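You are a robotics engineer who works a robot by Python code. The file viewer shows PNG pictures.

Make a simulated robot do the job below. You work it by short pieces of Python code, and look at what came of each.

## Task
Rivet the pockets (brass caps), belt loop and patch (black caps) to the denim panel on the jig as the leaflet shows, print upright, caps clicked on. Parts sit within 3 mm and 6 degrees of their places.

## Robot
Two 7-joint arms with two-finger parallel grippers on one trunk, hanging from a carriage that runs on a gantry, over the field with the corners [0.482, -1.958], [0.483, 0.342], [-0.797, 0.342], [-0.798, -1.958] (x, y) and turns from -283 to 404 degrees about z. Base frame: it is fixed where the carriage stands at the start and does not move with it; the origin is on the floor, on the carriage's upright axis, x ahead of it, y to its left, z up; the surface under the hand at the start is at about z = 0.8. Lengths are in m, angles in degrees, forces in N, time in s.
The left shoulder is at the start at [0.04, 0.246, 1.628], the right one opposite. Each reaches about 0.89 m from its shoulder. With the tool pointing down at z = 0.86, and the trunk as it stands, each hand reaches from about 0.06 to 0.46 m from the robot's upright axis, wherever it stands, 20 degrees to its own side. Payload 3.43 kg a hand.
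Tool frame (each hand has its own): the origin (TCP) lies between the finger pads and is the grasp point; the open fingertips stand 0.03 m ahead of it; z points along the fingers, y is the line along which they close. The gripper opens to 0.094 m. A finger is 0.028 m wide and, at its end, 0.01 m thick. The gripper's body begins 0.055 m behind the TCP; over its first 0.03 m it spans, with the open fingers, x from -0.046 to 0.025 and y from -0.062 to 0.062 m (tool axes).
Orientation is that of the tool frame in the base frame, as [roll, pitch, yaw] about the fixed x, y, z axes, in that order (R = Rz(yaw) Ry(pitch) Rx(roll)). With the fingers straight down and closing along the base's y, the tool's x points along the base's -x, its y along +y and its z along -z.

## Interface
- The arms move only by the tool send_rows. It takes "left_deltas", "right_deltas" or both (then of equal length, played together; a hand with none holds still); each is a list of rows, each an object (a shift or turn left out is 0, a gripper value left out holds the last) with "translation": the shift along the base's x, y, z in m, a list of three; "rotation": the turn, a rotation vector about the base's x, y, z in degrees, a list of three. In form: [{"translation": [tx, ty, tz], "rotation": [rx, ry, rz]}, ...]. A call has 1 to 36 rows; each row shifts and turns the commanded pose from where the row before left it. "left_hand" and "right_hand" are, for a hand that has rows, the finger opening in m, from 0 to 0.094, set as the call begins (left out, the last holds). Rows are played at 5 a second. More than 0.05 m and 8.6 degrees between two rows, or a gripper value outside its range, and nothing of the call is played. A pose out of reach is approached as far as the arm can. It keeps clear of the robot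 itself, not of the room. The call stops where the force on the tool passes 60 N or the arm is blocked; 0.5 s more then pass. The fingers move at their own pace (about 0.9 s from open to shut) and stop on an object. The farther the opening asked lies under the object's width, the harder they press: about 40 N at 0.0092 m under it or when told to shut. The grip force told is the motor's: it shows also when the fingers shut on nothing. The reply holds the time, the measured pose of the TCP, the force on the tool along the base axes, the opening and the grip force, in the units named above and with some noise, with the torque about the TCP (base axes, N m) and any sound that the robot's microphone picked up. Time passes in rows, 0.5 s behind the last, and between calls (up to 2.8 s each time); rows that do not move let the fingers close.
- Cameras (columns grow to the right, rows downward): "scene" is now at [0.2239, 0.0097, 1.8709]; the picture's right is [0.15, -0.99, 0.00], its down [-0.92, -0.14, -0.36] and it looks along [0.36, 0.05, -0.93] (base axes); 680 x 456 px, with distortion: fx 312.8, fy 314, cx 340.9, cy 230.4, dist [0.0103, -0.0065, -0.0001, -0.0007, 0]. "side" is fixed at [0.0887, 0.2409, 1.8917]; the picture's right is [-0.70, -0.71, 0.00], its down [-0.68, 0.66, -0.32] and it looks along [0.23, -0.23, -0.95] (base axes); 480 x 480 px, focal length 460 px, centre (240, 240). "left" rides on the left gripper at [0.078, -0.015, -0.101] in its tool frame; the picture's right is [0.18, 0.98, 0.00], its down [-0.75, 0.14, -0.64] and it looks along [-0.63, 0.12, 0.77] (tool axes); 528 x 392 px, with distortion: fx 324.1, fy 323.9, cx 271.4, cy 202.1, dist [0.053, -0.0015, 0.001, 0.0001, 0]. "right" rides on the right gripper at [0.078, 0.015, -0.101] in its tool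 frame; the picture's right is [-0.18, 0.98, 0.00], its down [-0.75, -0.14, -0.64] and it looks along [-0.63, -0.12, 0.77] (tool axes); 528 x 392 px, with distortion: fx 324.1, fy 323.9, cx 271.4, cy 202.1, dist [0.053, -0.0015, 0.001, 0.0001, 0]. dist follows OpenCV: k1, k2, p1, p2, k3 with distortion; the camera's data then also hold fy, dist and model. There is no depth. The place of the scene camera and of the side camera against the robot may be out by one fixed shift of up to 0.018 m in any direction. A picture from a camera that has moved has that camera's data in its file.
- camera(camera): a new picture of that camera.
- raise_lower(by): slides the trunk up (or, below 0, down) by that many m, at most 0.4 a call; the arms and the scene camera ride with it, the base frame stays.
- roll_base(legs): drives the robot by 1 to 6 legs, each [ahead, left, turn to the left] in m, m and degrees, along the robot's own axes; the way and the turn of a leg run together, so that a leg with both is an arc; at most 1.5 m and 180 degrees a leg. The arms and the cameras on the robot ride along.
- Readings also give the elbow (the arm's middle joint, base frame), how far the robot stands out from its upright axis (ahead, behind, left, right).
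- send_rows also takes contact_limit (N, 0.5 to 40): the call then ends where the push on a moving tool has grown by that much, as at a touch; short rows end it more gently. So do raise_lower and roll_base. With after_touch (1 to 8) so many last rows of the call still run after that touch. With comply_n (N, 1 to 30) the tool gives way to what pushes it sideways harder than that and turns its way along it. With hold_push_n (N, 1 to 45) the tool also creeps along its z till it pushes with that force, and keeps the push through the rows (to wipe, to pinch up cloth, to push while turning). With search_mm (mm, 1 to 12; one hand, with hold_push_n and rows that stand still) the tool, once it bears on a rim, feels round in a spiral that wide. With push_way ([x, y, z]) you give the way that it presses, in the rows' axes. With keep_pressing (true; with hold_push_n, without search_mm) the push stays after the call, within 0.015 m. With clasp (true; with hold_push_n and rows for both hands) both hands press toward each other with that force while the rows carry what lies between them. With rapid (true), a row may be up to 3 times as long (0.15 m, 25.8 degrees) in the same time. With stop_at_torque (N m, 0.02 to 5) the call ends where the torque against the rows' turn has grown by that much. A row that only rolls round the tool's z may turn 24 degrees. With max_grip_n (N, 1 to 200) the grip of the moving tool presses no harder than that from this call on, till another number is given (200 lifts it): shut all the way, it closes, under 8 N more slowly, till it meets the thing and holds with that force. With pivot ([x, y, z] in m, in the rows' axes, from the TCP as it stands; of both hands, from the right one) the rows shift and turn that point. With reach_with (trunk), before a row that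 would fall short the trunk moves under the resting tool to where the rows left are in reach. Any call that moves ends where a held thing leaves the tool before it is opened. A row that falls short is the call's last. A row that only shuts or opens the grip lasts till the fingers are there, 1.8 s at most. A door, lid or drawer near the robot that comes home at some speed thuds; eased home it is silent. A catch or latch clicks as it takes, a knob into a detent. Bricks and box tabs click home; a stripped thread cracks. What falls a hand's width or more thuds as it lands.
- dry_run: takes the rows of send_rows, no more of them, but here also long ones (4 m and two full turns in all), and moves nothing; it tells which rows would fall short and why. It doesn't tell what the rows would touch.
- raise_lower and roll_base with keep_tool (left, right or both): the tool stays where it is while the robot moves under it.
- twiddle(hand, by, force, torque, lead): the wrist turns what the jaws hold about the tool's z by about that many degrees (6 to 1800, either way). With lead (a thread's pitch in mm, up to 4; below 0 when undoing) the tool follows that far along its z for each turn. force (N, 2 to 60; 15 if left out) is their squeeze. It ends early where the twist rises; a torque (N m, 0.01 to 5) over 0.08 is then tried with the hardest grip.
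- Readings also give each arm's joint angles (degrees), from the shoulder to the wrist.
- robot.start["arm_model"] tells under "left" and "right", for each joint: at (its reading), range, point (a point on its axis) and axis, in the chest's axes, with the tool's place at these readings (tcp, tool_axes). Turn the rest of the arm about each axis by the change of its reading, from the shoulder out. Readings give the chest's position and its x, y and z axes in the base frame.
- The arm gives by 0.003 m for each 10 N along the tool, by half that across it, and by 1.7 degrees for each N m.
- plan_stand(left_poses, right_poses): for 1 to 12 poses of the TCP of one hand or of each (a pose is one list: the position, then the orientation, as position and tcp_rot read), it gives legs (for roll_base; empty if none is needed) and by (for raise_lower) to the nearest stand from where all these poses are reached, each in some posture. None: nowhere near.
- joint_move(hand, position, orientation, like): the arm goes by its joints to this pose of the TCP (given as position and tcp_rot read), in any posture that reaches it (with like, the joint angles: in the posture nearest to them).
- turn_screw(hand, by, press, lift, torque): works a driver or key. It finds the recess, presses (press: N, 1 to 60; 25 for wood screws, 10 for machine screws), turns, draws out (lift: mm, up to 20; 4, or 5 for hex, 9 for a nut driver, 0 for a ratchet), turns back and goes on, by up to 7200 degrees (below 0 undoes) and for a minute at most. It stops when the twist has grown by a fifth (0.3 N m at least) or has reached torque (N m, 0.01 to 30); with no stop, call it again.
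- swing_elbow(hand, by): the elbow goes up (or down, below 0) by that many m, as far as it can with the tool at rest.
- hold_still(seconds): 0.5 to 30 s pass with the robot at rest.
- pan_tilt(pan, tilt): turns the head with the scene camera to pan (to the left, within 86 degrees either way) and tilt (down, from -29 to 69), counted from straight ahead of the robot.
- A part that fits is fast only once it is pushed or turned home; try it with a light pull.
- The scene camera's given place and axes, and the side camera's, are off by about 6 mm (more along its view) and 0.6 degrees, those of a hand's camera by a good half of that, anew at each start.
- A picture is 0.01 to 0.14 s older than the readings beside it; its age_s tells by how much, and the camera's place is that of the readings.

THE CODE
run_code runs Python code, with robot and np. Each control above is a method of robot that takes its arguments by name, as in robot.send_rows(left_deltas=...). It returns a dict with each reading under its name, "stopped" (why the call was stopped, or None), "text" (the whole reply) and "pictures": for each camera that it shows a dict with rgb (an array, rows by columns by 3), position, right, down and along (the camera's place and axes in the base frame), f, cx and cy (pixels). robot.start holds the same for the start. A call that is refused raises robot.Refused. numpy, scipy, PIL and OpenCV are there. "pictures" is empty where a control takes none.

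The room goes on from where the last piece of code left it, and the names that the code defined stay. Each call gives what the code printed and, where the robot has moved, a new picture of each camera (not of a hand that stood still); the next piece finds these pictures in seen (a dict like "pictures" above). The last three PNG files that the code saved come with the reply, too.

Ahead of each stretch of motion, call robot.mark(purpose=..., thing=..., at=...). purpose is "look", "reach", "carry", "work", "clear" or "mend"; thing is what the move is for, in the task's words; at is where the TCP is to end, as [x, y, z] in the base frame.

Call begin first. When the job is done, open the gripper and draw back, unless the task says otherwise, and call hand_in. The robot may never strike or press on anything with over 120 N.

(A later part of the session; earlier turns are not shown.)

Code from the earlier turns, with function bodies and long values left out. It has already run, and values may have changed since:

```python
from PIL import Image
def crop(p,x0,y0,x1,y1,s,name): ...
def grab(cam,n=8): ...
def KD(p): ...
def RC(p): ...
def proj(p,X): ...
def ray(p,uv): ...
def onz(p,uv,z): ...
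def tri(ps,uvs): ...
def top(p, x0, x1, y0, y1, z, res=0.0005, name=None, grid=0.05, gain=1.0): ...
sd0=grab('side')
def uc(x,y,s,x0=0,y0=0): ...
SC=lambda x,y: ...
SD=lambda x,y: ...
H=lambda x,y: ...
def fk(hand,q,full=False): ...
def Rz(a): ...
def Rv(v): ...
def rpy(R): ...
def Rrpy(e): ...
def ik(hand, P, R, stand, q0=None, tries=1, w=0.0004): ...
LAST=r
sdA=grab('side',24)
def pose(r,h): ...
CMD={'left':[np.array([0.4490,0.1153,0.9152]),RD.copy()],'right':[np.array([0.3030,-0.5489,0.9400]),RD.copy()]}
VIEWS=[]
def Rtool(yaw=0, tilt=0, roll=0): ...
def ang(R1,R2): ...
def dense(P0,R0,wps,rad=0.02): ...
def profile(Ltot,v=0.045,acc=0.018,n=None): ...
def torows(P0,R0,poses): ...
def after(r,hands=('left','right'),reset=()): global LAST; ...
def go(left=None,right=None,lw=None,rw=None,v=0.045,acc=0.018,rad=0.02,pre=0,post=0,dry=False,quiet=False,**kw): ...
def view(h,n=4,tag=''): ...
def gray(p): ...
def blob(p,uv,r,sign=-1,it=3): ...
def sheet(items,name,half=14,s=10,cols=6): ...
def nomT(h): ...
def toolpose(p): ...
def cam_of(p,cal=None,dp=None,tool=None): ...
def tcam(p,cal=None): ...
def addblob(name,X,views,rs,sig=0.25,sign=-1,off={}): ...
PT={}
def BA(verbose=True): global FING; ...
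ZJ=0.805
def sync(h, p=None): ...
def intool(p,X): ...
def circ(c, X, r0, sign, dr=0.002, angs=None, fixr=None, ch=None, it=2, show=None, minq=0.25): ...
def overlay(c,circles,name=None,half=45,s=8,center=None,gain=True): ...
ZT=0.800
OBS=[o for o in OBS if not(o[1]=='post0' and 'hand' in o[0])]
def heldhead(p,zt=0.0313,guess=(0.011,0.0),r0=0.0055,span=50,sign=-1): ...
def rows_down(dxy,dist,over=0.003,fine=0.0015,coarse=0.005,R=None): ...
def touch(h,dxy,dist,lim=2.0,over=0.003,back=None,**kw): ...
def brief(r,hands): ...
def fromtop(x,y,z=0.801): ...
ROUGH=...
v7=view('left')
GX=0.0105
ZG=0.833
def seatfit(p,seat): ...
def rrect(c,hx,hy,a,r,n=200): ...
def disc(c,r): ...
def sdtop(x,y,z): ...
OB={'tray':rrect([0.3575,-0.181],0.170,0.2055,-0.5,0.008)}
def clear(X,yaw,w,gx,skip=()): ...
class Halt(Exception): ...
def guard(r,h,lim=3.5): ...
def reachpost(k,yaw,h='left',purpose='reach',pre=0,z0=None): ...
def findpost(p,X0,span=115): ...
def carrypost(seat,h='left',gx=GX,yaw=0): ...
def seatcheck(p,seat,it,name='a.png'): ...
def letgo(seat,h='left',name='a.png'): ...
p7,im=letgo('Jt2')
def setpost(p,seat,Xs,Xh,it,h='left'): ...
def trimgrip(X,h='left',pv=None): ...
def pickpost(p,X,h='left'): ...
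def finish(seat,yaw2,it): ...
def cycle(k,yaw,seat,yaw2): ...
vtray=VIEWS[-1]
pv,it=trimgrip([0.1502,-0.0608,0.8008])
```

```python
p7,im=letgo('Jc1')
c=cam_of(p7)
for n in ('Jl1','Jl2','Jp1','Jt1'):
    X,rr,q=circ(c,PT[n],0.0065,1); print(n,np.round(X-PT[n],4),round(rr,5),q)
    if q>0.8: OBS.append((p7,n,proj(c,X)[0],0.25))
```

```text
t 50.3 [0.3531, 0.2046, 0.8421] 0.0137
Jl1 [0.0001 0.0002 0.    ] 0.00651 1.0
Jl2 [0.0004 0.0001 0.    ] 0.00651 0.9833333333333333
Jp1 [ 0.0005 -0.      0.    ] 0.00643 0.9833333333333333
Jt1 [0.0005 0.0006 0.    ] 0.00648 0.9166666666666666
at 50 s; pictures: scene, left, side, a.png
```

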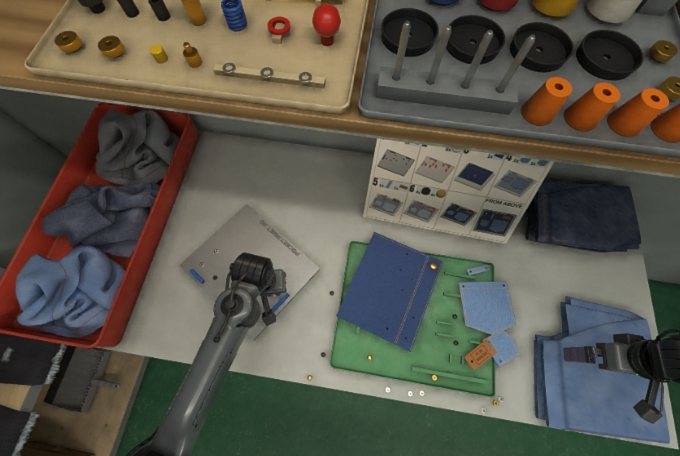

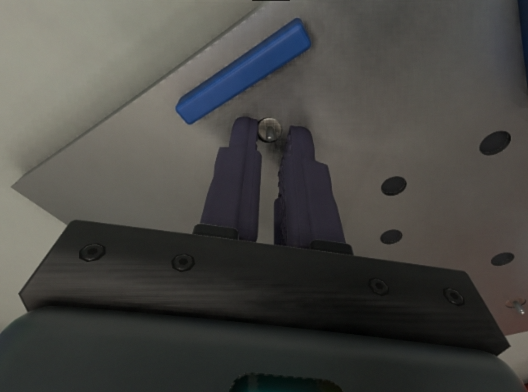

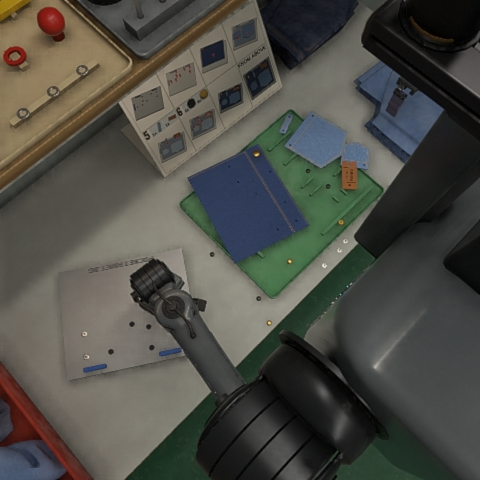

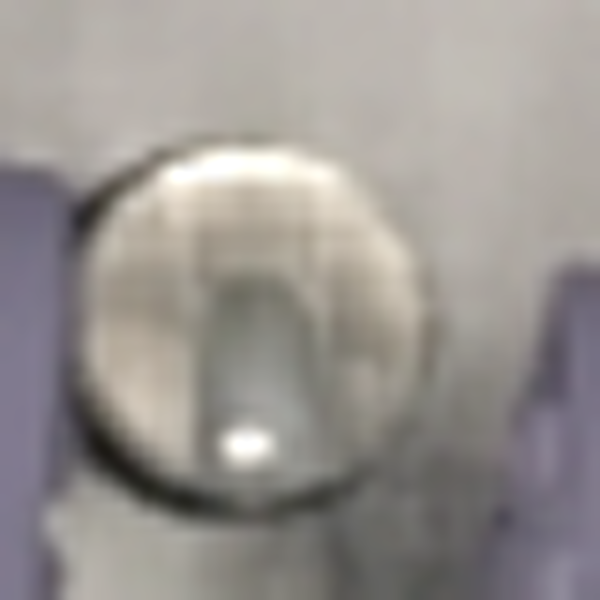

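```python
def setpost(p,seat,Xs,Xh,it,h='left'):
    c=cam_of(p); hx=(Xh[0]+it[0])/2 if abs(Xh[0]-it[0])<0.0008 else Xh[0]-0.0002
    held=np.array([hx-0.0001,0.0,it[2]+0.0008]); d=Xs-(c['P']+c['R']@held)
    r=touch(h,d[:2],-d[2]+0.0012)
    pv=view(h); sync(h,pv); c=cam_of(pv); a0=np.degrees(np.arctan2(c['R'][1,0],c['R'][0,0]))
    Hh=c['P']+c['R']@held
    X,rr,q=circ(c,np.r_[Hh[:2],ZJ],0.0065,1,dr=0.001,angs=a0+np.arange(-55,56,4),fixr=0.0065)
    e=c['R'].T@(X-Hh); print('head bottom z - jig top %.4f'%(Hh[2]-ZJ),'ring - head (tool)',np.round(e[:2],4),round(q,2))
    if Hh[2]-ZJ<-0.001: e=e*0; q=1
    return pv,e,q
c=cam_of(vtray)
X,q=findpost(vtray,ROUGH['post3'],span=170); print(X,q); ROUGH['post3']=X
print(onz(c,[[0,143],[100,163],[200,184],[390,208]],0.80))
cycle('post3',-95,'Jl1',-25)
```

```text
[ 0.16203391 -0.1262788   0.8008    ] 0.8840579710144928
[[ 0.18930464 -0.18934364  0.8       ]
 [ 0.19208707 -0.14483379  0.8       ]
 [ 0.19594504 -0.09390881  0.8       ]
 [ 0.19266105  0.0151011   0.8       ]]
clearance (np.float64(0.009175528049652335), 'tray') (np.float64(0.011560439669206947), 'fence1')
left t 54.9 pos [0.1607, -0.1379, 0.8554] rot [-180.0, 0.1, 85.0] F [0.4, -0.3, 0.3] T [-0.01, 0.02, -0.01] w 0.0133 g 0.0 q [  2  -2 -69  84 -25 -87  -1]
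post3 [ 0.1624 -0.1271  0.8008] 0.98 [ 0.0108 -0.0001  0.0537]
before grip [0.0114 0.0011 0.0308] 1.0
before grip [ 0.0105 -0.0006  0.0327] 0.97
grip 0.0021 39.2 58.2
left t 61.8 pos [0.3145, 0.296, 0.8622] rot [-179.8, 0.2, 154.5] F [-0.9, 0.3, 0.5] T [0.02, 0.0, 0.03] w 0.0027 g 17.1 q [-18  -4  14 106 -18 -88 -22]
seat [-0.0002 -0.0004  0.    ] 1.0 held [0.0111 0.     0.0327] 0.85 seat in tool [0.0108 0.0003 0.0509]
left t 64.0 pos [0.3156, 0.2966, 0.8421] rot [-179.8, 0.2, 154.5] F [0.3, 0.6, 0.7] T [-0.04, -0.04, -0.03] w 0.0027 g 17.8 q [-18  -3  13 103 -17 -85 -22]
STOPPED stopped in row 8 (left hand): the force on the tool changed by as much as was asked; the commanded pose now li
head bottom z - jig top -0.0025 ring - head (tool) [ 0.0003 -0.0004] 0.82
t 64.8 [0.3156, 0.2965, 0.8421] 0.0138
at 65 s; pictures: scene, left, side, a.png
```

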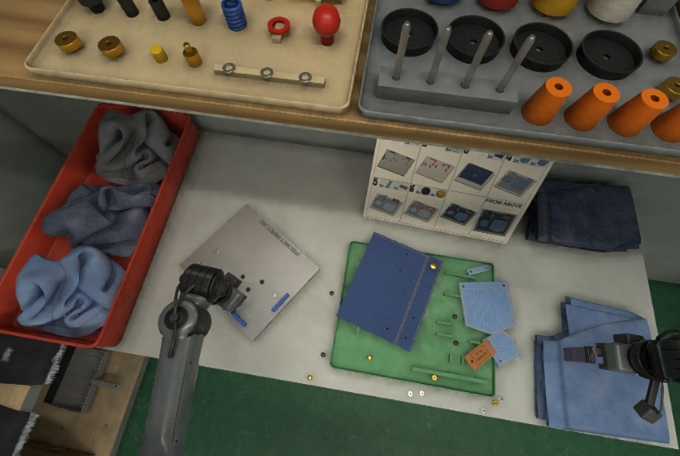

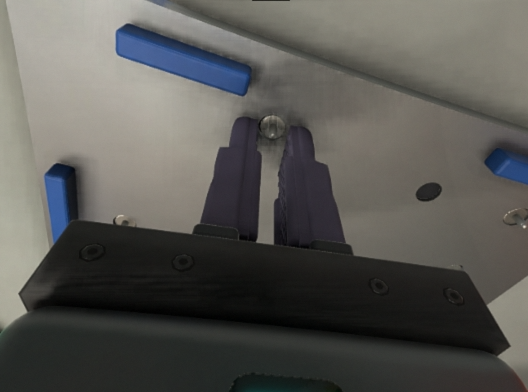

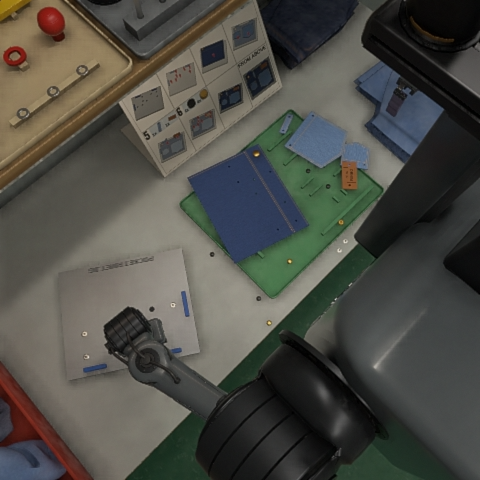

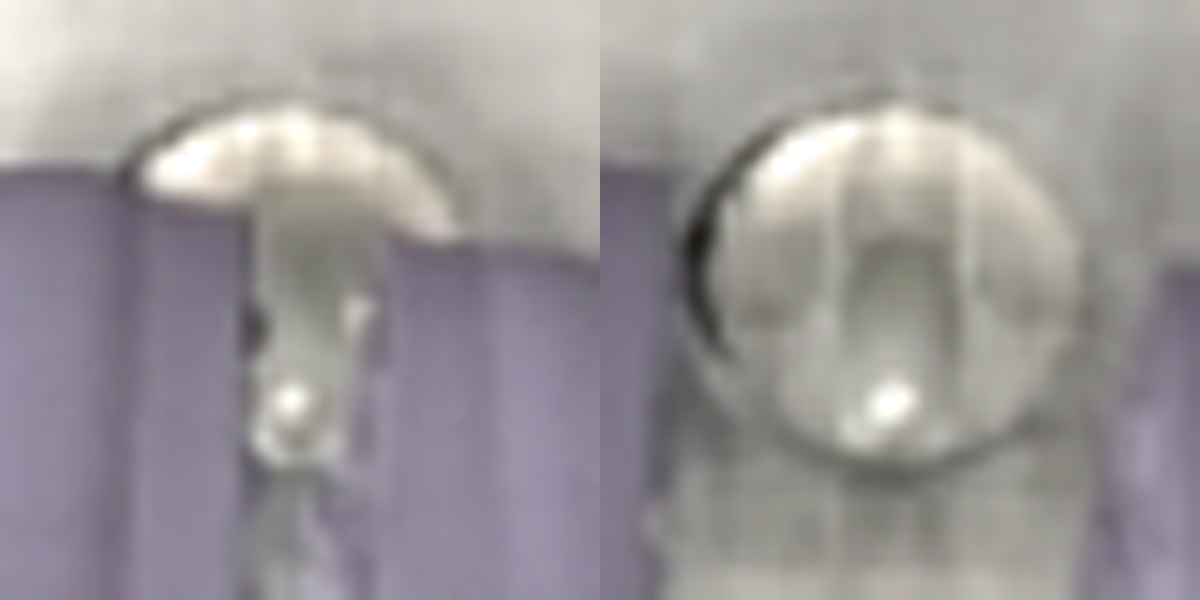

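```python
vv=[v for v in VIEWS if abs(v['cmd'][0][1]+0.137)<0.01]
print([v['id'] for v in vv])
crop(vv[0],0,0,528,300,2.4,'a.png')
top(cam_of(vv[0]),0.13,0.26,-0.30,-0.10,0.80,0.0002,'b.png',grid=0.01)
```

```text
[21, 22, 23]
at 65 s; pictures: a.png, b.png
```

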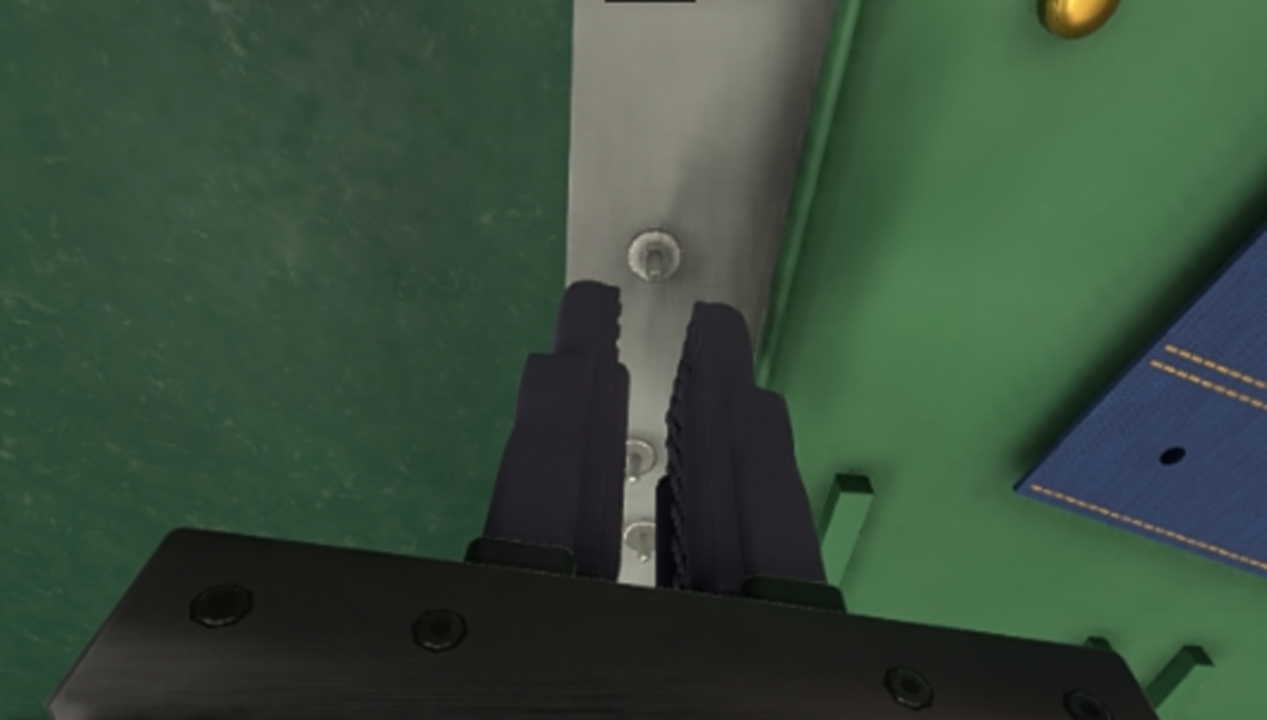

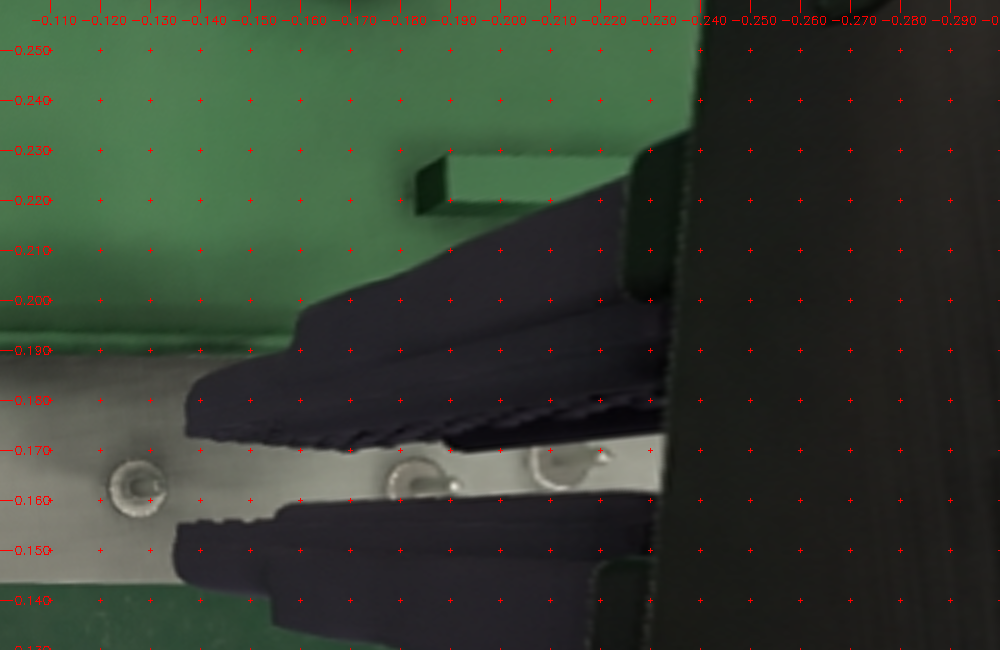

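```python
WOPEN=0.0095
def reachpost(k,yaw,h='left',purpose='reach',pre=0):
    T=ROUGH[k]; P=CMD[h][0]; R=Rtool(yaw); e=T-R@[GX,0,0]; tgt=[float(e[0]),float(e[1]),0.853]
    wps=[(np.r_[P[:2],0.880],None),([e[0],e[1],0.880],R),(tgt,R)]
    d=go(**{h:wps},rad=0.03,dry=True)
    if 'every row is in reach' not in d: raise Halt(d)
    robot.mark(purpose=purpose,thing="rivet post",at=tgt)
    r=go(**{h:wps,h[0]+'w':WOPEN},rad=0.03,pre=pre); guard(r,h)
    p=view(h); sync(h,p); X,q=findpost(p,T); print(k,np.round(X,4),round(q,2),np.round(intool(p,X),4)); 
    return p,X,q
def trimgrip(X,h='left',pv=None):
    for k in range(3):
        pv=VIEWS[-1] if pv is None else pv
        Xn,q=findpost(pv,X,span=60); it=intool(pv,Xn); print('before grip',np.round(it,4),round(q,2))
        if q<0.4: raise Halt('post not found')
        if abs(it[1])<0.0016 and 0.008<it[0]<0.012 and 0.0305<it[2]<0.0340: break
        if k==2: raise Halt('cannot trim')
        d=CMD[h][1]@(it-[GX,0,ZG-ZT-0.0008]); r=go(**{h:[(CMD[h][0]+d,None)]},quiet=True); guard(r,h); pv=view(h); sync(h,pv)
    r=go(**{h:[],h[0]+'w':0.0},pre=1,max_grip_n=15,quiet=True); guard(r,h); print('grip',r[h+'_gripper_width'],r[h+'_grasp_force'],r['time_s'])
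    if not 0.0012<r[h+'_gripper_width']<0.0045: raise Halt('bad grip')
    return pv,it
ROUGH['post4']=np.array([0.1628,-0.1825,0.801]); ROUGH['post5']=np.array([0.1678,-0.211,0.801])
cycle('post5',-110,'Jt1',-70)
```

```text
clearance (np.float64(0.0025444818188465434), 'tray') (np.float64(0.021659298019595145), 'fence0')
Traceback (most recent call last):
  File "code31", line 24, in <module>
    cycle('post5',-110,'Jt1',-70)
    ~~~~~^^^^^^^^^^^^^^^^^^^^^^^^
  File "code27", line 29, in cycle
    p,X,q=reachpost(k,yaw)
          ~~~~~~~~~^^^^^^^
  File "code31", line 7, in reachpost
    if 'every row is in reach' not in d: raise Halt(d)
                                         ^^^^^^^^^^^^^
Halt: left hand would fall short: row 13, 14, 15 (row 13: the arm would meet the robot's body; short by 0.006 m and 1.0 degrees; no clear posture reaches the last pose from here; it does with the tool turned by [-14.0, -6.0, 0.0] degrees about the base axes; with reach_with the robot looks for a place from which the rows are in reach)
at 65 s; pictures: scene, side
```

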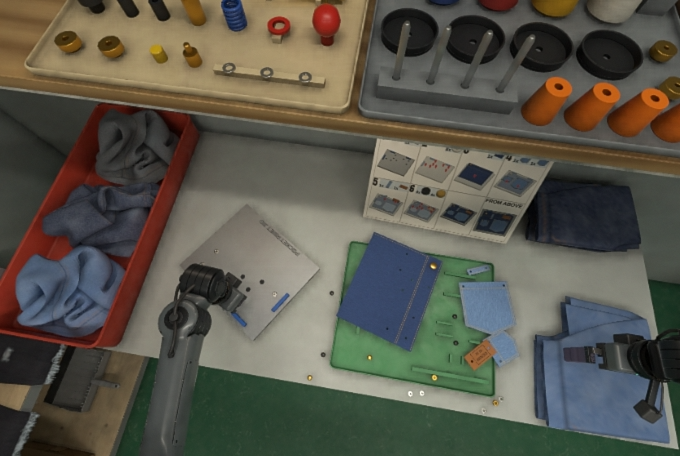

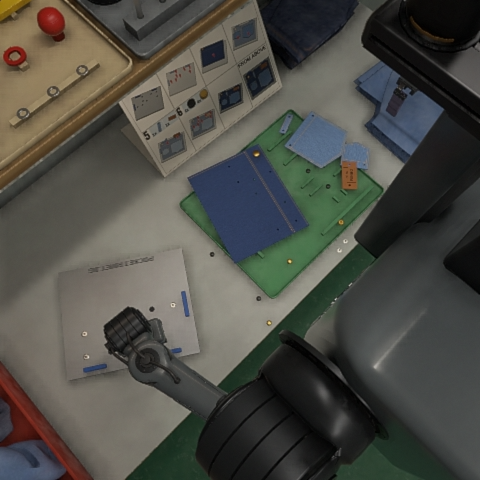

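```python
def P6(P,R): return [float(x) for x in P]+[float(x) for x in rpy(R)]
LP=[P6([0.164,-0.221,0.833],Rtool(-110)),P6([0.161,-0.193,0.833],Rtool(-100)),P6([0.367,0.364,0.842],Rtool(-70)),P6([0.378,0.29,0.842],Rtool(-90)),P6([0.165,-0.26,0.833],Rtool(-100))]
print(robot.plan_stand(left_poses=LP)['text'])
RP=[P6([0.185,-0.40,0.831],Rtool(0)),P6([0.1535,-0.3585,0.831],Rtool(0)),P6([0.135,-0.25,0.825],Rtool(0,75))]
print(Rtool(0,75)[:,2])
print(robot.plan_stand(left_poses=LP,right_poses=RP)['text'])
print(robot.plan_stand(right_poses=RP)['text'])
sc4=grab('scene',30); sc4['cam']='scene'
a=top(cam_of(sc4),0.13,0.23,-0.43,-0.22,0.804,0.0002,None,grid=0.02)
b=top(cam_of(sdA if False else sd0),0.13,0.23,-0.43,-0.22,0.804,0.0002,None,grid=0.02)
Image.fromarray(np.vstack([a,b])).save('a.png')
```

```text
legs: [[0.075, -0.075, 0.0]]
by: -0.1
[ 0.96592583  0.         -0.25881905]
legs: [[0.075, -0.075, 0.0]]
by: -0.1
legs: []
by: 0.0
at 65 s; pictures: scene, side, a.png
```

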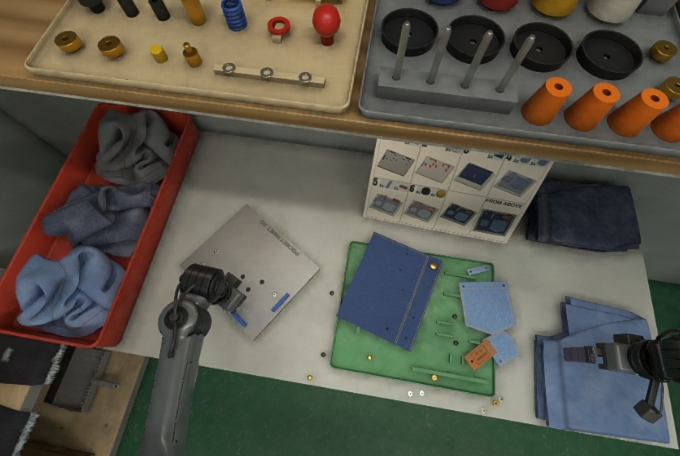

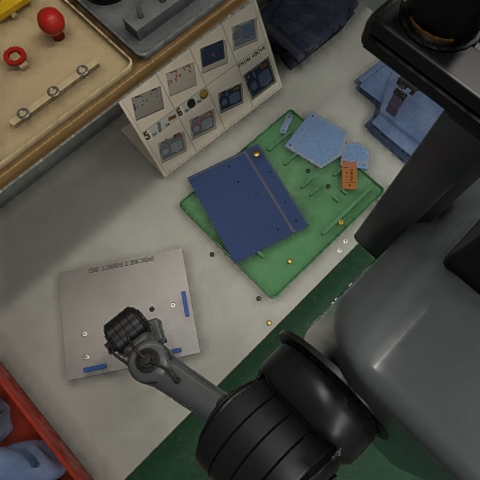

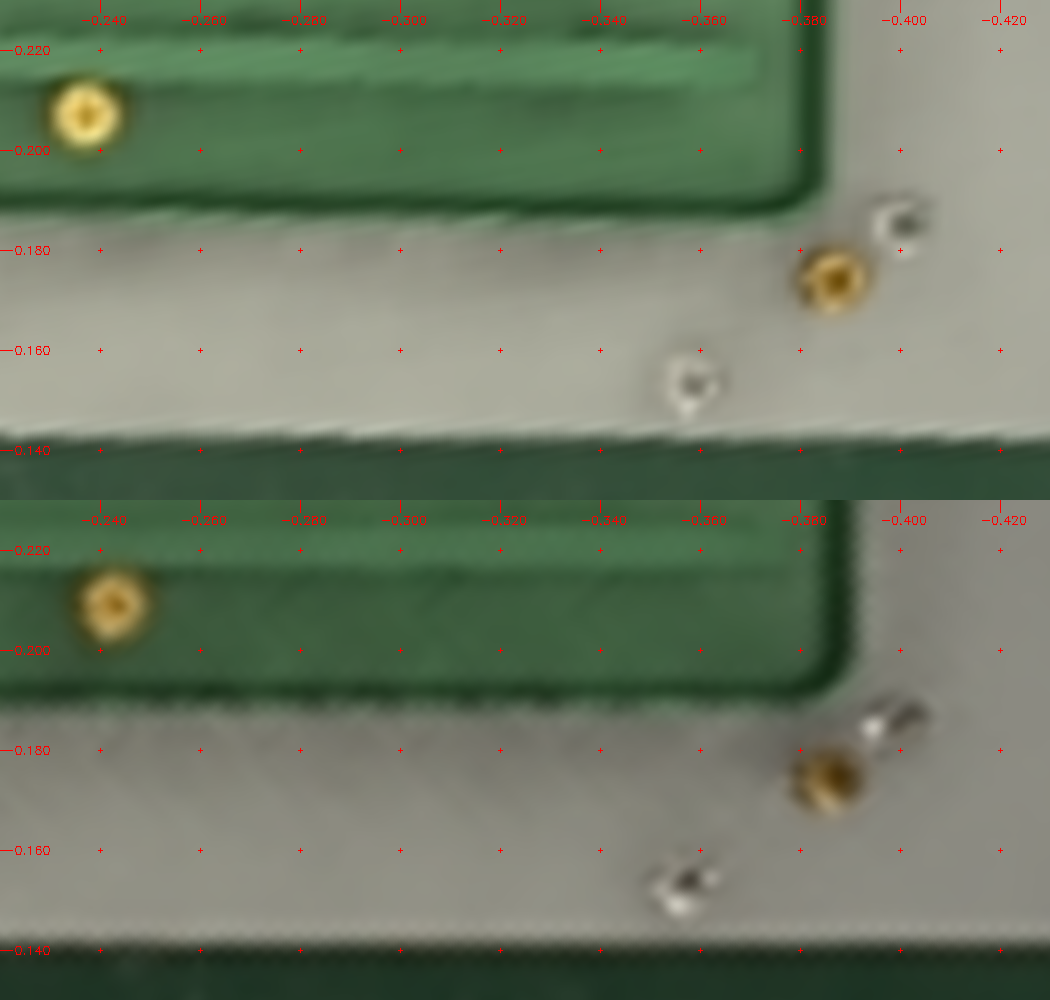

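```python
LP=[P6([0.164,-0.221,0.833],Rtool(-110)),P6([0.161,-0.193,0.833],Rtool(-100)),P6([0.367,0.364,0.842],Rtool(-70)),P6([0.378,0.29,0.842],Rtool(-90)),P6([0.19,-0.41,0.833],Rtool(-60)),P6([0.16,-0.365,0.833],Rtool(-60)),P6([0.19,-0.41,0.88],Rtool(-60))]
print(robot.plan_stand(left_poses=LP)['text'])
for st in [(0,-0.22,0,1.428),(-0.03,-0.27,0,1.428),(-0.03,-0.27,0,1.38),(0.0,-0.25,-10,1.40),(-0.03,-0.2,-15,1.428),(0,0,0,1.428)]:
    print(st)
    for v in LP:
        q,e,mg=ik('left',v[:3],Rrpy(v[3:]),st,q0=[5,20,-17,90,0,-70,18])
        print('   ',np.round(v[:3],3),'e%.3f m%.0f'%(e,mg),np.round(q).astype(int))
```

```text
legs: [[0.15, -0.225, 0.0]]
by: -0.1
(0, -0.22, 0, 1.428)
    [ 0.164 -0.221  0.833] e0.000 m33 [ -5  16 -59 100 -33 -82 -17]
    [ 0.161 -0.193  0.833] e0.000 m33 [ -9  20 -57 104 -25 -82 -16]
    [0.367 0.364 0.842] e0.000 m32 [  8  22  40  60 -52 -75 -62]
    [0.378 0.29  0.842] e0.000 m22 [  5  19  33  69 -62 -75 -65]
    [ 0.19  -0.41   0.833] e0.000 m11 [  7 -12 -70  68 -19 -81  29]
    [ 0.16  -0.365  0.833] e0.000 m19 [  4  -4 -71  79 -20 -84  31]
    [ 0.19 -0.41  0.88] e0.000 m12 [  4 -11 -70  78  -7 -90  17]
(-0.03, -0.27, 0, 1.428)
    [ 0.164 -0.221  0.833] e0.000 m34 [-10  19 -47 103 -37 -81 -24]
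    [ 0.161 -0.193  0.833] e0.000 m35 [-12  22 -44 106 -39 -80 -14]
    [0.367 0.364 0.842] e0.000 m38 [ 17  32  31  40 -46 -66 -68]
    [0.378 0.29  0.842] e0.000 m27 [ 12  27  27  54 -57 -69 -69]
    [ 0.19  -0.41   0.833] e0.000 m17 [  7  -6 -63  75 -29 -82  32]
    [ 0.16  -0.365  0.833] e0.000 m25 [  2   2 -64  86 -25 -84  29]
    [ 0.19 -0.41  0.88] e0.000 m18 [  2  -5 -64  86  -2 -91   7]
(-0.03, -0.27, 0, 1.38)
    [ 0.164 -0.221  0.833] e0.000 m26 [-14  20 -54 113  14 -89 -68]
    [ 0.161 -0.193  0.833] e0.000 m27 [-19  21 -48 116  11 -88 -60]
    [0.367 0.364 0.842] e0.000 m23 [ 17  32  36  48 -61 -74 -56]
    [0.378 0.29  0.842] e0.000 m24 [ 14  19  42  65 -60 -85 -75]
    [ 0.19  -0.41   0.833] e0.000 m18 [  2  -5 -65  86  -2 -91   6]
    [ 0.16  -0.365  0.833] e0.000 m23 [ -1   3 -67  96   2 -92   4]
    [ 0.19 -0.41  0.88] e0.000 m16 [  3  -5 -68  93   9 -99  -1]
(0.0, -0.25, -10, 1.4)
    [ 0.164 -0.221  0.833] e0.000 m30 [-15  23 -49 112 -30 -85 -17]
    [ 0.161 -0.193  0.833] e0.000 m29 [-18  26 -46 115 -32 -83  -6]
    [0.367 0.364 0.842] e0.000 m21 [  2  25  61  62 -63 -79 -62]
    [0.378 0.29  0.842] e0.000 m27 [  3  10  62  78 -52 -88 -91]
    [ 0.19  -0.41   0.833] e0.000 m20 [  2  -3 -63  85 -10 -89  23]
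    [ 0.16  -0.365  0.833] e0.000 m26 [ -2   5 -66  95  -6 -89  22]
    [ 0.19 -0.41  0.88] e0.000 m19 [  2  -2 -67  93   7 -96   9]
(-0.03, -0.2, -15, 1.428)
    [ 0.164 -0.221  0.833] e0.000 m33 [ -8  17 -50 102 -35 -82  -8]
    [ 0.161 -0.193  0.833] e0.000 m34 [-12  21 -48 106 -28 -81  -6]
    [0.367 0.364 0.842] e0.000 m26 [ -2  21  60  65 -58 -75 -59]
    [0.378 0.29  0.842] e0.000 m25 [ -2  12  56  76 -59 -80 -73]
    [ 0.19  -0.41   0.833] e0.000 m14 [ 12  -9 -59  67 -34 -80  48]
    [ 0.16  -0.365  0.833] e0.000 m21 [  5  -2 -60  80 -27 -83  42]
    [ 0.19 -0.41  0.88] e0.000 m14 [  5  -9 -58  80  -7 -90  21]
(0, 0, 0, 1.428)
    [ 0.164 -0.221  0.833] e0.000 m6 [  7 -17 -74  62 -13 -80 -22]
    [ 0.161 -0.193  0.833] e0.000 m11 [  6 -12 -74  69 -15 -82 -11]
    [0.367 0.364 0.842] e0.000 m25 [ -5   2  25  90 -46 -85 -49]
    [0.378 0.29  0.842] e0.000 m26 [ -5   3  13  91 -44 -85 -58]
    [ 0.19  -0.41   0.833] e0.117 m0 [ 13 -23 -81  54 -11 -58  34]
    [ 0.16  -0.365  0.833] e0.080 m0 [  9 -23 -81  55 -10 -64  32]
    [ 0.19 -0.41  0.88] e0.109 m0 [ 13 -23 -80  60 -13 -64  35]
at 65 s; pictures: scene, side
```

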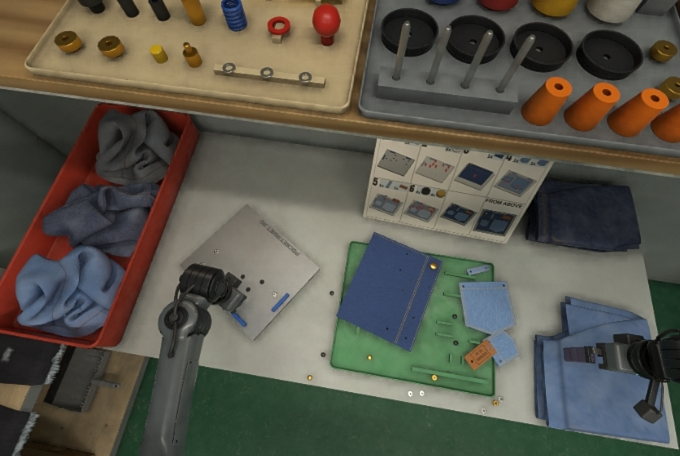

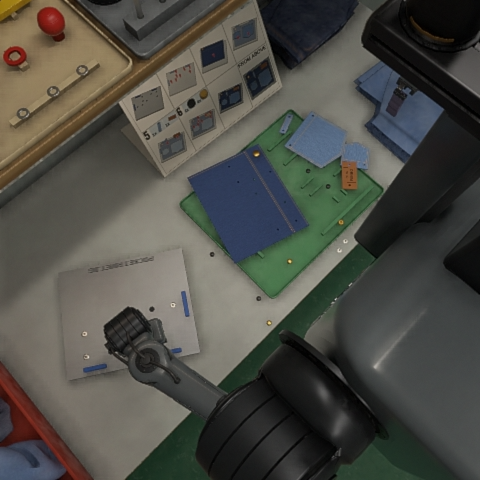

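```python
def base(legs,**kw):
    r=robot.roll_base(legs=legs,**kw); global LAST; LAST=r
    for h in ('left','right'): CMD[h]=list(pose(r,h))
    brief(r,['left','right']); print(r['robot x, y, heading'],r['chest position'])
    return r
P=CMD['left'][0]
robot.mark(purpose="clear",thing="rivet post in its seat",at=[float(P[0]),float(P[1]),0.885])
r=go(left=[(np.r_[P[:2],0.885],None)],lw=WOPEN,quiet=True); guard(r,'left')
robot.mark(purpose="reach",thing="rivet post",at=[0.164,-0.221,0.853])
r=base([[0.03,-0.29,0]])
vb=view('left'); sync('left',vb)
p,X,q=reachpost('post5',-110)
overlay(cam_of(p),[(X,.00547)],'a.png',half=60,s=7)
```

```text
left t 68.2 pos [0.3454, 0.0074, 0.8848] rot [-179.8, 0.0, 154.9] F [-0.7, 0.5, -0.4] T [0.0, 0.01, 0.0] w 0.009 g 0.1 q [-18  -6  16 110 -18 -92 -23]
right t 68.2 pos [0.332, -0.839, 0.9396] rot [-179.9, 0.0, -180.0] F [-0.3, -0.8, 0.4] T [-0.03, -0.01, 0.01] w 0.0942 g 0.2 q [ -8  79 -22  94 -60 -13  92]
[0.03, -0.2888, 0.0] [0.0286, -0.2891, 1.428]
left t 71.4 pos [0.1645, -0.2206, 0.853] rot [179.9, 0.2, 69.8] F [-0.4, 0.0, 0.1] T [0.02, 0.02, 0.0] w 0.009 g 0.1 q [-13  27 -54 113 -33 -82 -19]
post5 [ 0.1676 -0.2102  0.8008] 1.0 [ 0.0109 -0.0007  0.0525]
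at 71 s; pictures: scene, right, left, side, a.png
```

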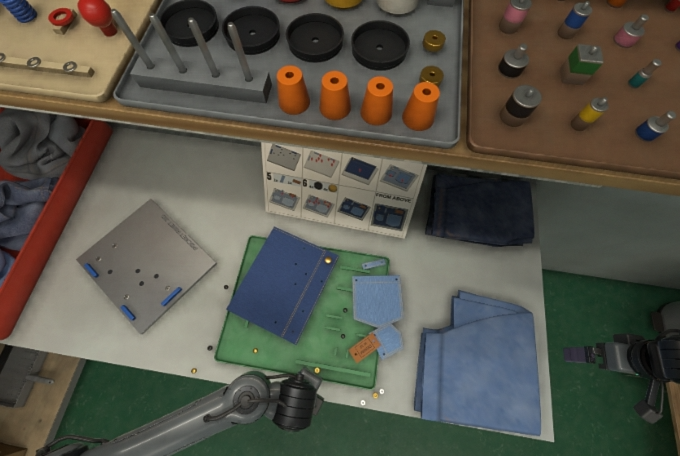

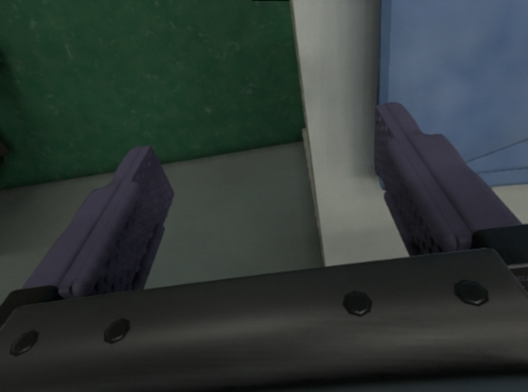

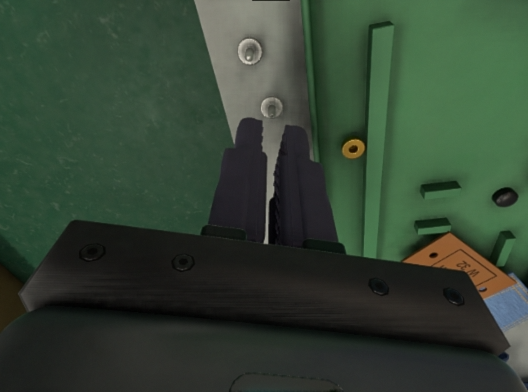

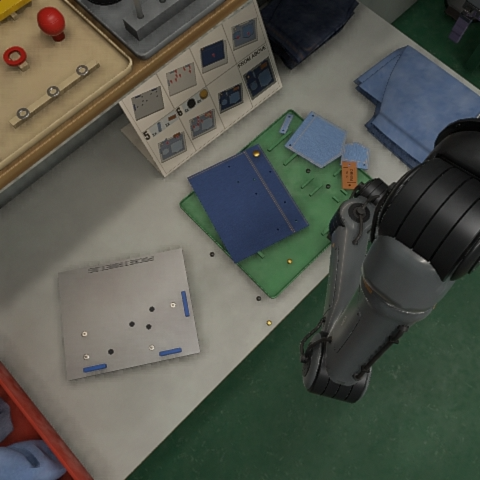

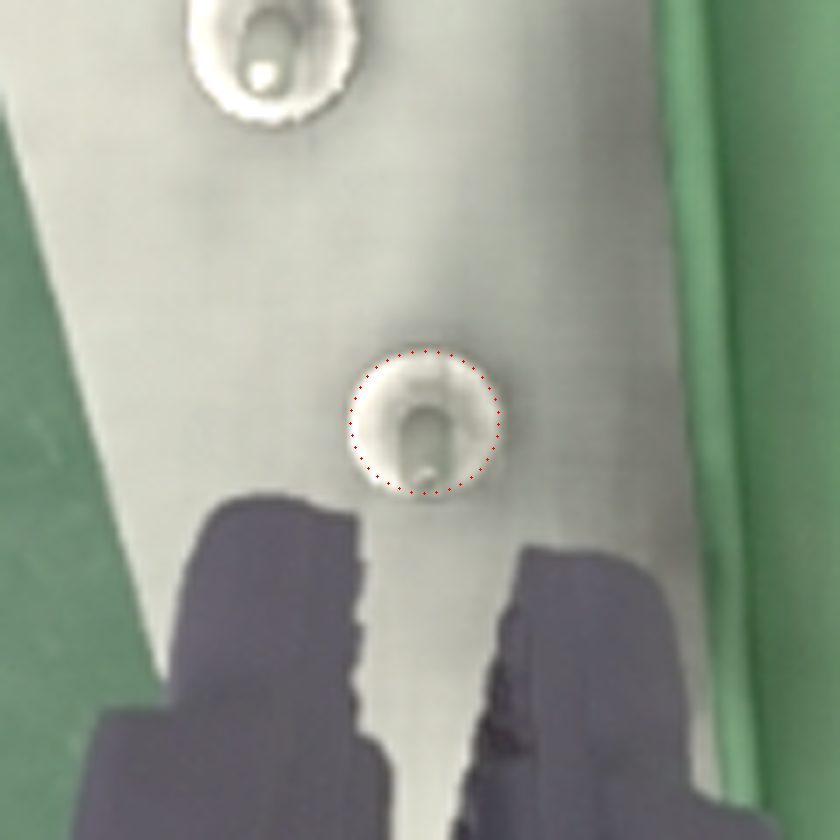

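```python
vp5=p
pv,it=pickpost(p,X); del OB['post5']
vp5b=pv
finish('Jt1',-70,it)
Image.fromarray(np.hstack([overlay(cam_of(v),[],center=proj(cam_of(v),[0.208,-0.237,0.807])[0],half=25,s=12) for v in (vp5,vp5b)])).save('b.png')
crop(vp5,380,160,528,320,7,'c.png')
```

```text
before grip [0.0111 0.0003 0.0324] 1.0
grip 0.0026 17.3 74.2
left t 79.7 pos [0.3673, 0.3627, 0.8623] rot [-179.8, 0.2, 110.2] F [0.0, -0.6, -0.5] T [0.01, 0.01, -0.01] w 0.0026 g 17.6 q [ 41  68 -83  56 -48   7   9]
seat [ 0.0007 -0.0009  0.    ] 0.91 held [0.0105 0.0003 0.0324] 0.62 seat in tool [0.0106 0.0007 0.0515]
left t 81.8 pos [0.3679, 0.3634, 0.8421] rot [-179.8, 0.2, 110.2] F [-0.7, 0.2, -0.2] T [0.03, 0.0, -0.01] w 0.0026 g 17.5 q [ 40  65 -83  50 -47   8   7]
STOPPED stopped in row 8 (left hand): the force on the tool changed by as much as was asked; the commanded pose now li
head bottom z - jig top -0.0016 ring - head (tool) [-0.0004 -0.0002] 1.0
t 82.6 [0.3679, 0.3634, 0.8421] 0.0138
at 83 s; pictures: scene, left, side, a.png, b.png, c.png
```

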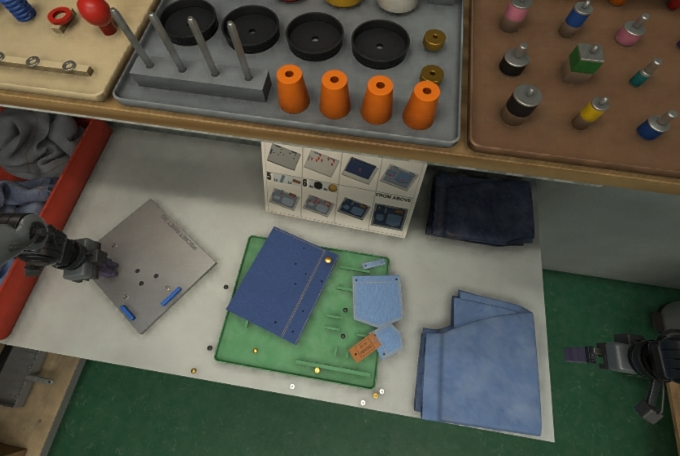

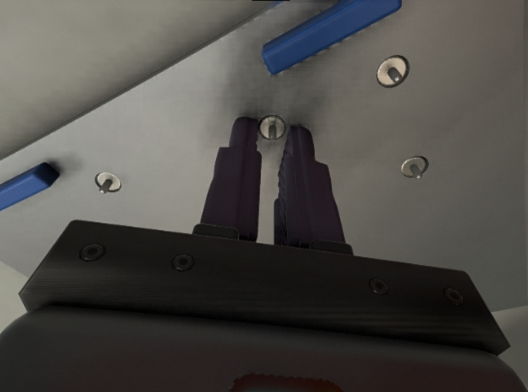

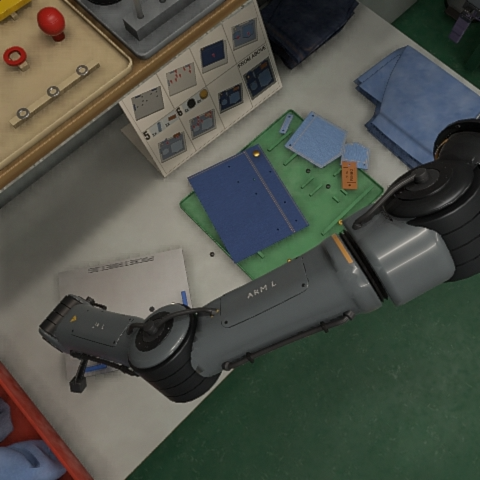

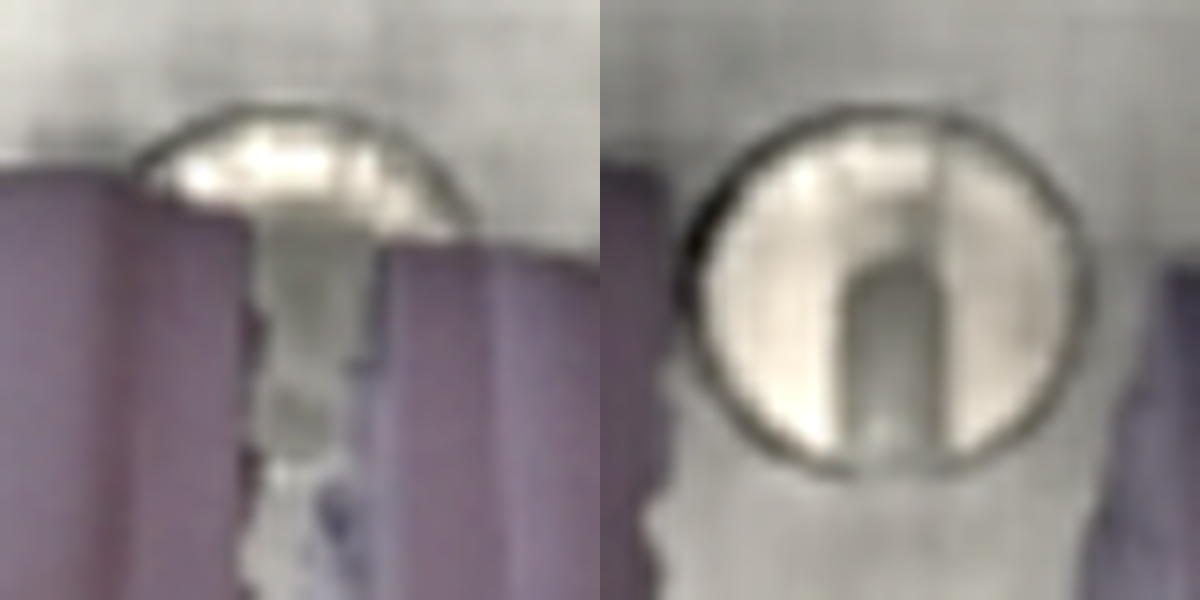

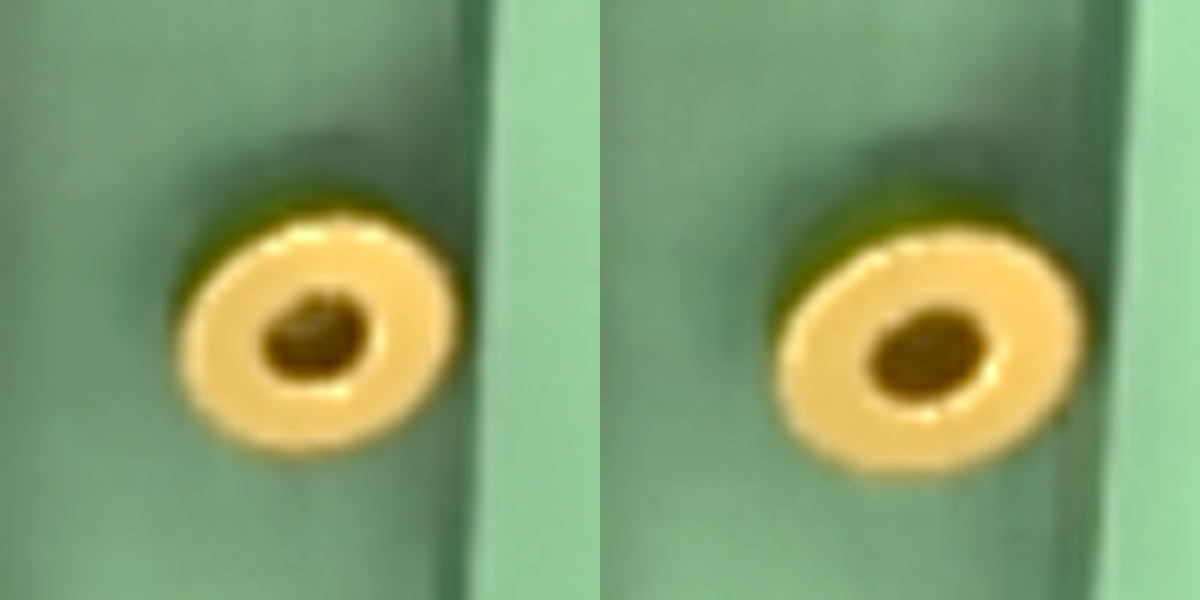

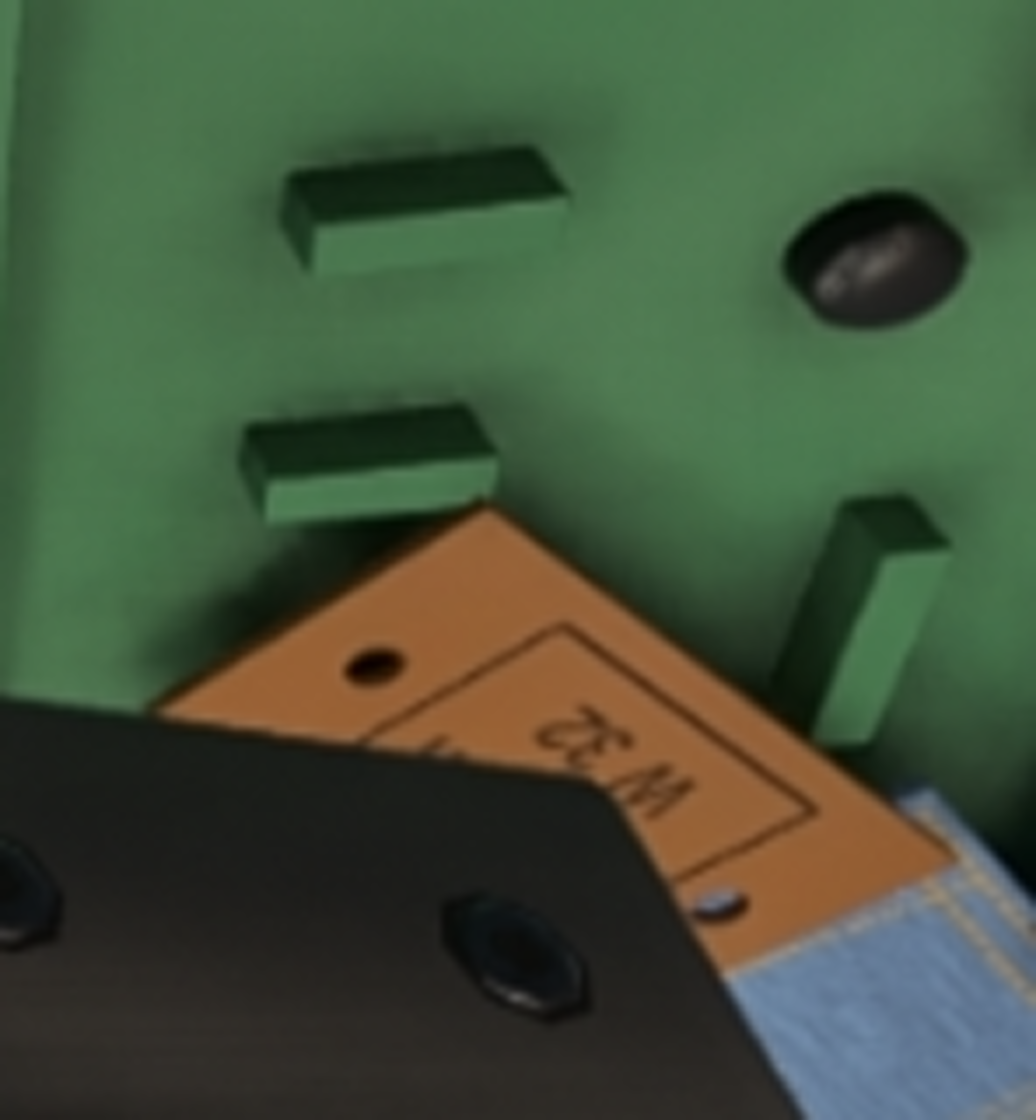

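```python
print(LAST['left_elbow'])
X,q=findpost(vp5,ROUGH['post4'],span=170); print(X,q); ROUGH['post4']=X
cycle('post4',-100,'Jl2',-80)
print(LAST['left_elbow'])
sc5=grab('scene',20); sc5['cam']='scene'
a=top(cam_of(sc5),0.13,0.23,-0.43,-0.22,0.802,0.0002,'b.png',grid=0.02)
```

```text
[0.1844, 0.2509, 1.2989]
[ 0.16202403 -0.18222933  0.8008    ] 1.0
clearance (np.float64(0.008526563768440238), 'tray') (np.float64(0.03126541822639704), 'Jl1')
left t 86.6 pos [0.1623, -0.1911, 0.8531] rot [-180.0, -0.4, 79.8] F [0.2, 0.0, 0.0] T [-0.01, -0.02, -0.01] w 0.0092 g 0.1 q [  33   30 -100  112  -68  -60   65]
post4 [ 0.1622 -0.1817  0.8008] 0.94 [ 0.0091 -0.0012  0.0519]
before grip [0.0107 0.0022 0.0326] 0.96
before grip [ 0.0113 -0.0003  0.0318] 1.0
grip 0.0028 17.5 89.9
left t 93.2 pos [0.3488, 0.2651, 0.8629] rot [179.7, 0.4, 99.8] F [-0.2, -0.4, -0.9] T [-0.03, -0.01, 0.01] w 0.0028 g 17.8 q [ 44  74 -91  80 -43  -4  14]
seat [-0.0001 -0.0007  0.    ] 0.94 held [ 0.0108 -0.0001  0.0318] 0.85 seat in tool [ 0.0103 -0.001   0.0516]
left t 95.2 pos [0.3488, 0.2644, 0.843] rot [179.7, 0.4, 99.8] F [-0.2, 0.5, 1.0] T [-0.04, 0.05, 0.01] w 0.0028 g 17.8 q [ 42  71 -91  77 -41  -4  14]
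STOPPED stopped in row 8 (left hand): the force on the tool changed by as much as was asked; the commanded pose now li
head bottom z - jig top -0.0003 ring - head (tool) [-0.0002 -0.0004] 1.0
t 96.0 [0.3488, 0.2644, 0.8429] 0.0136
[0.1607, 0.2661, 1.3285]
at 96 s; pictures: scene, left, side, a.png, b.png
```

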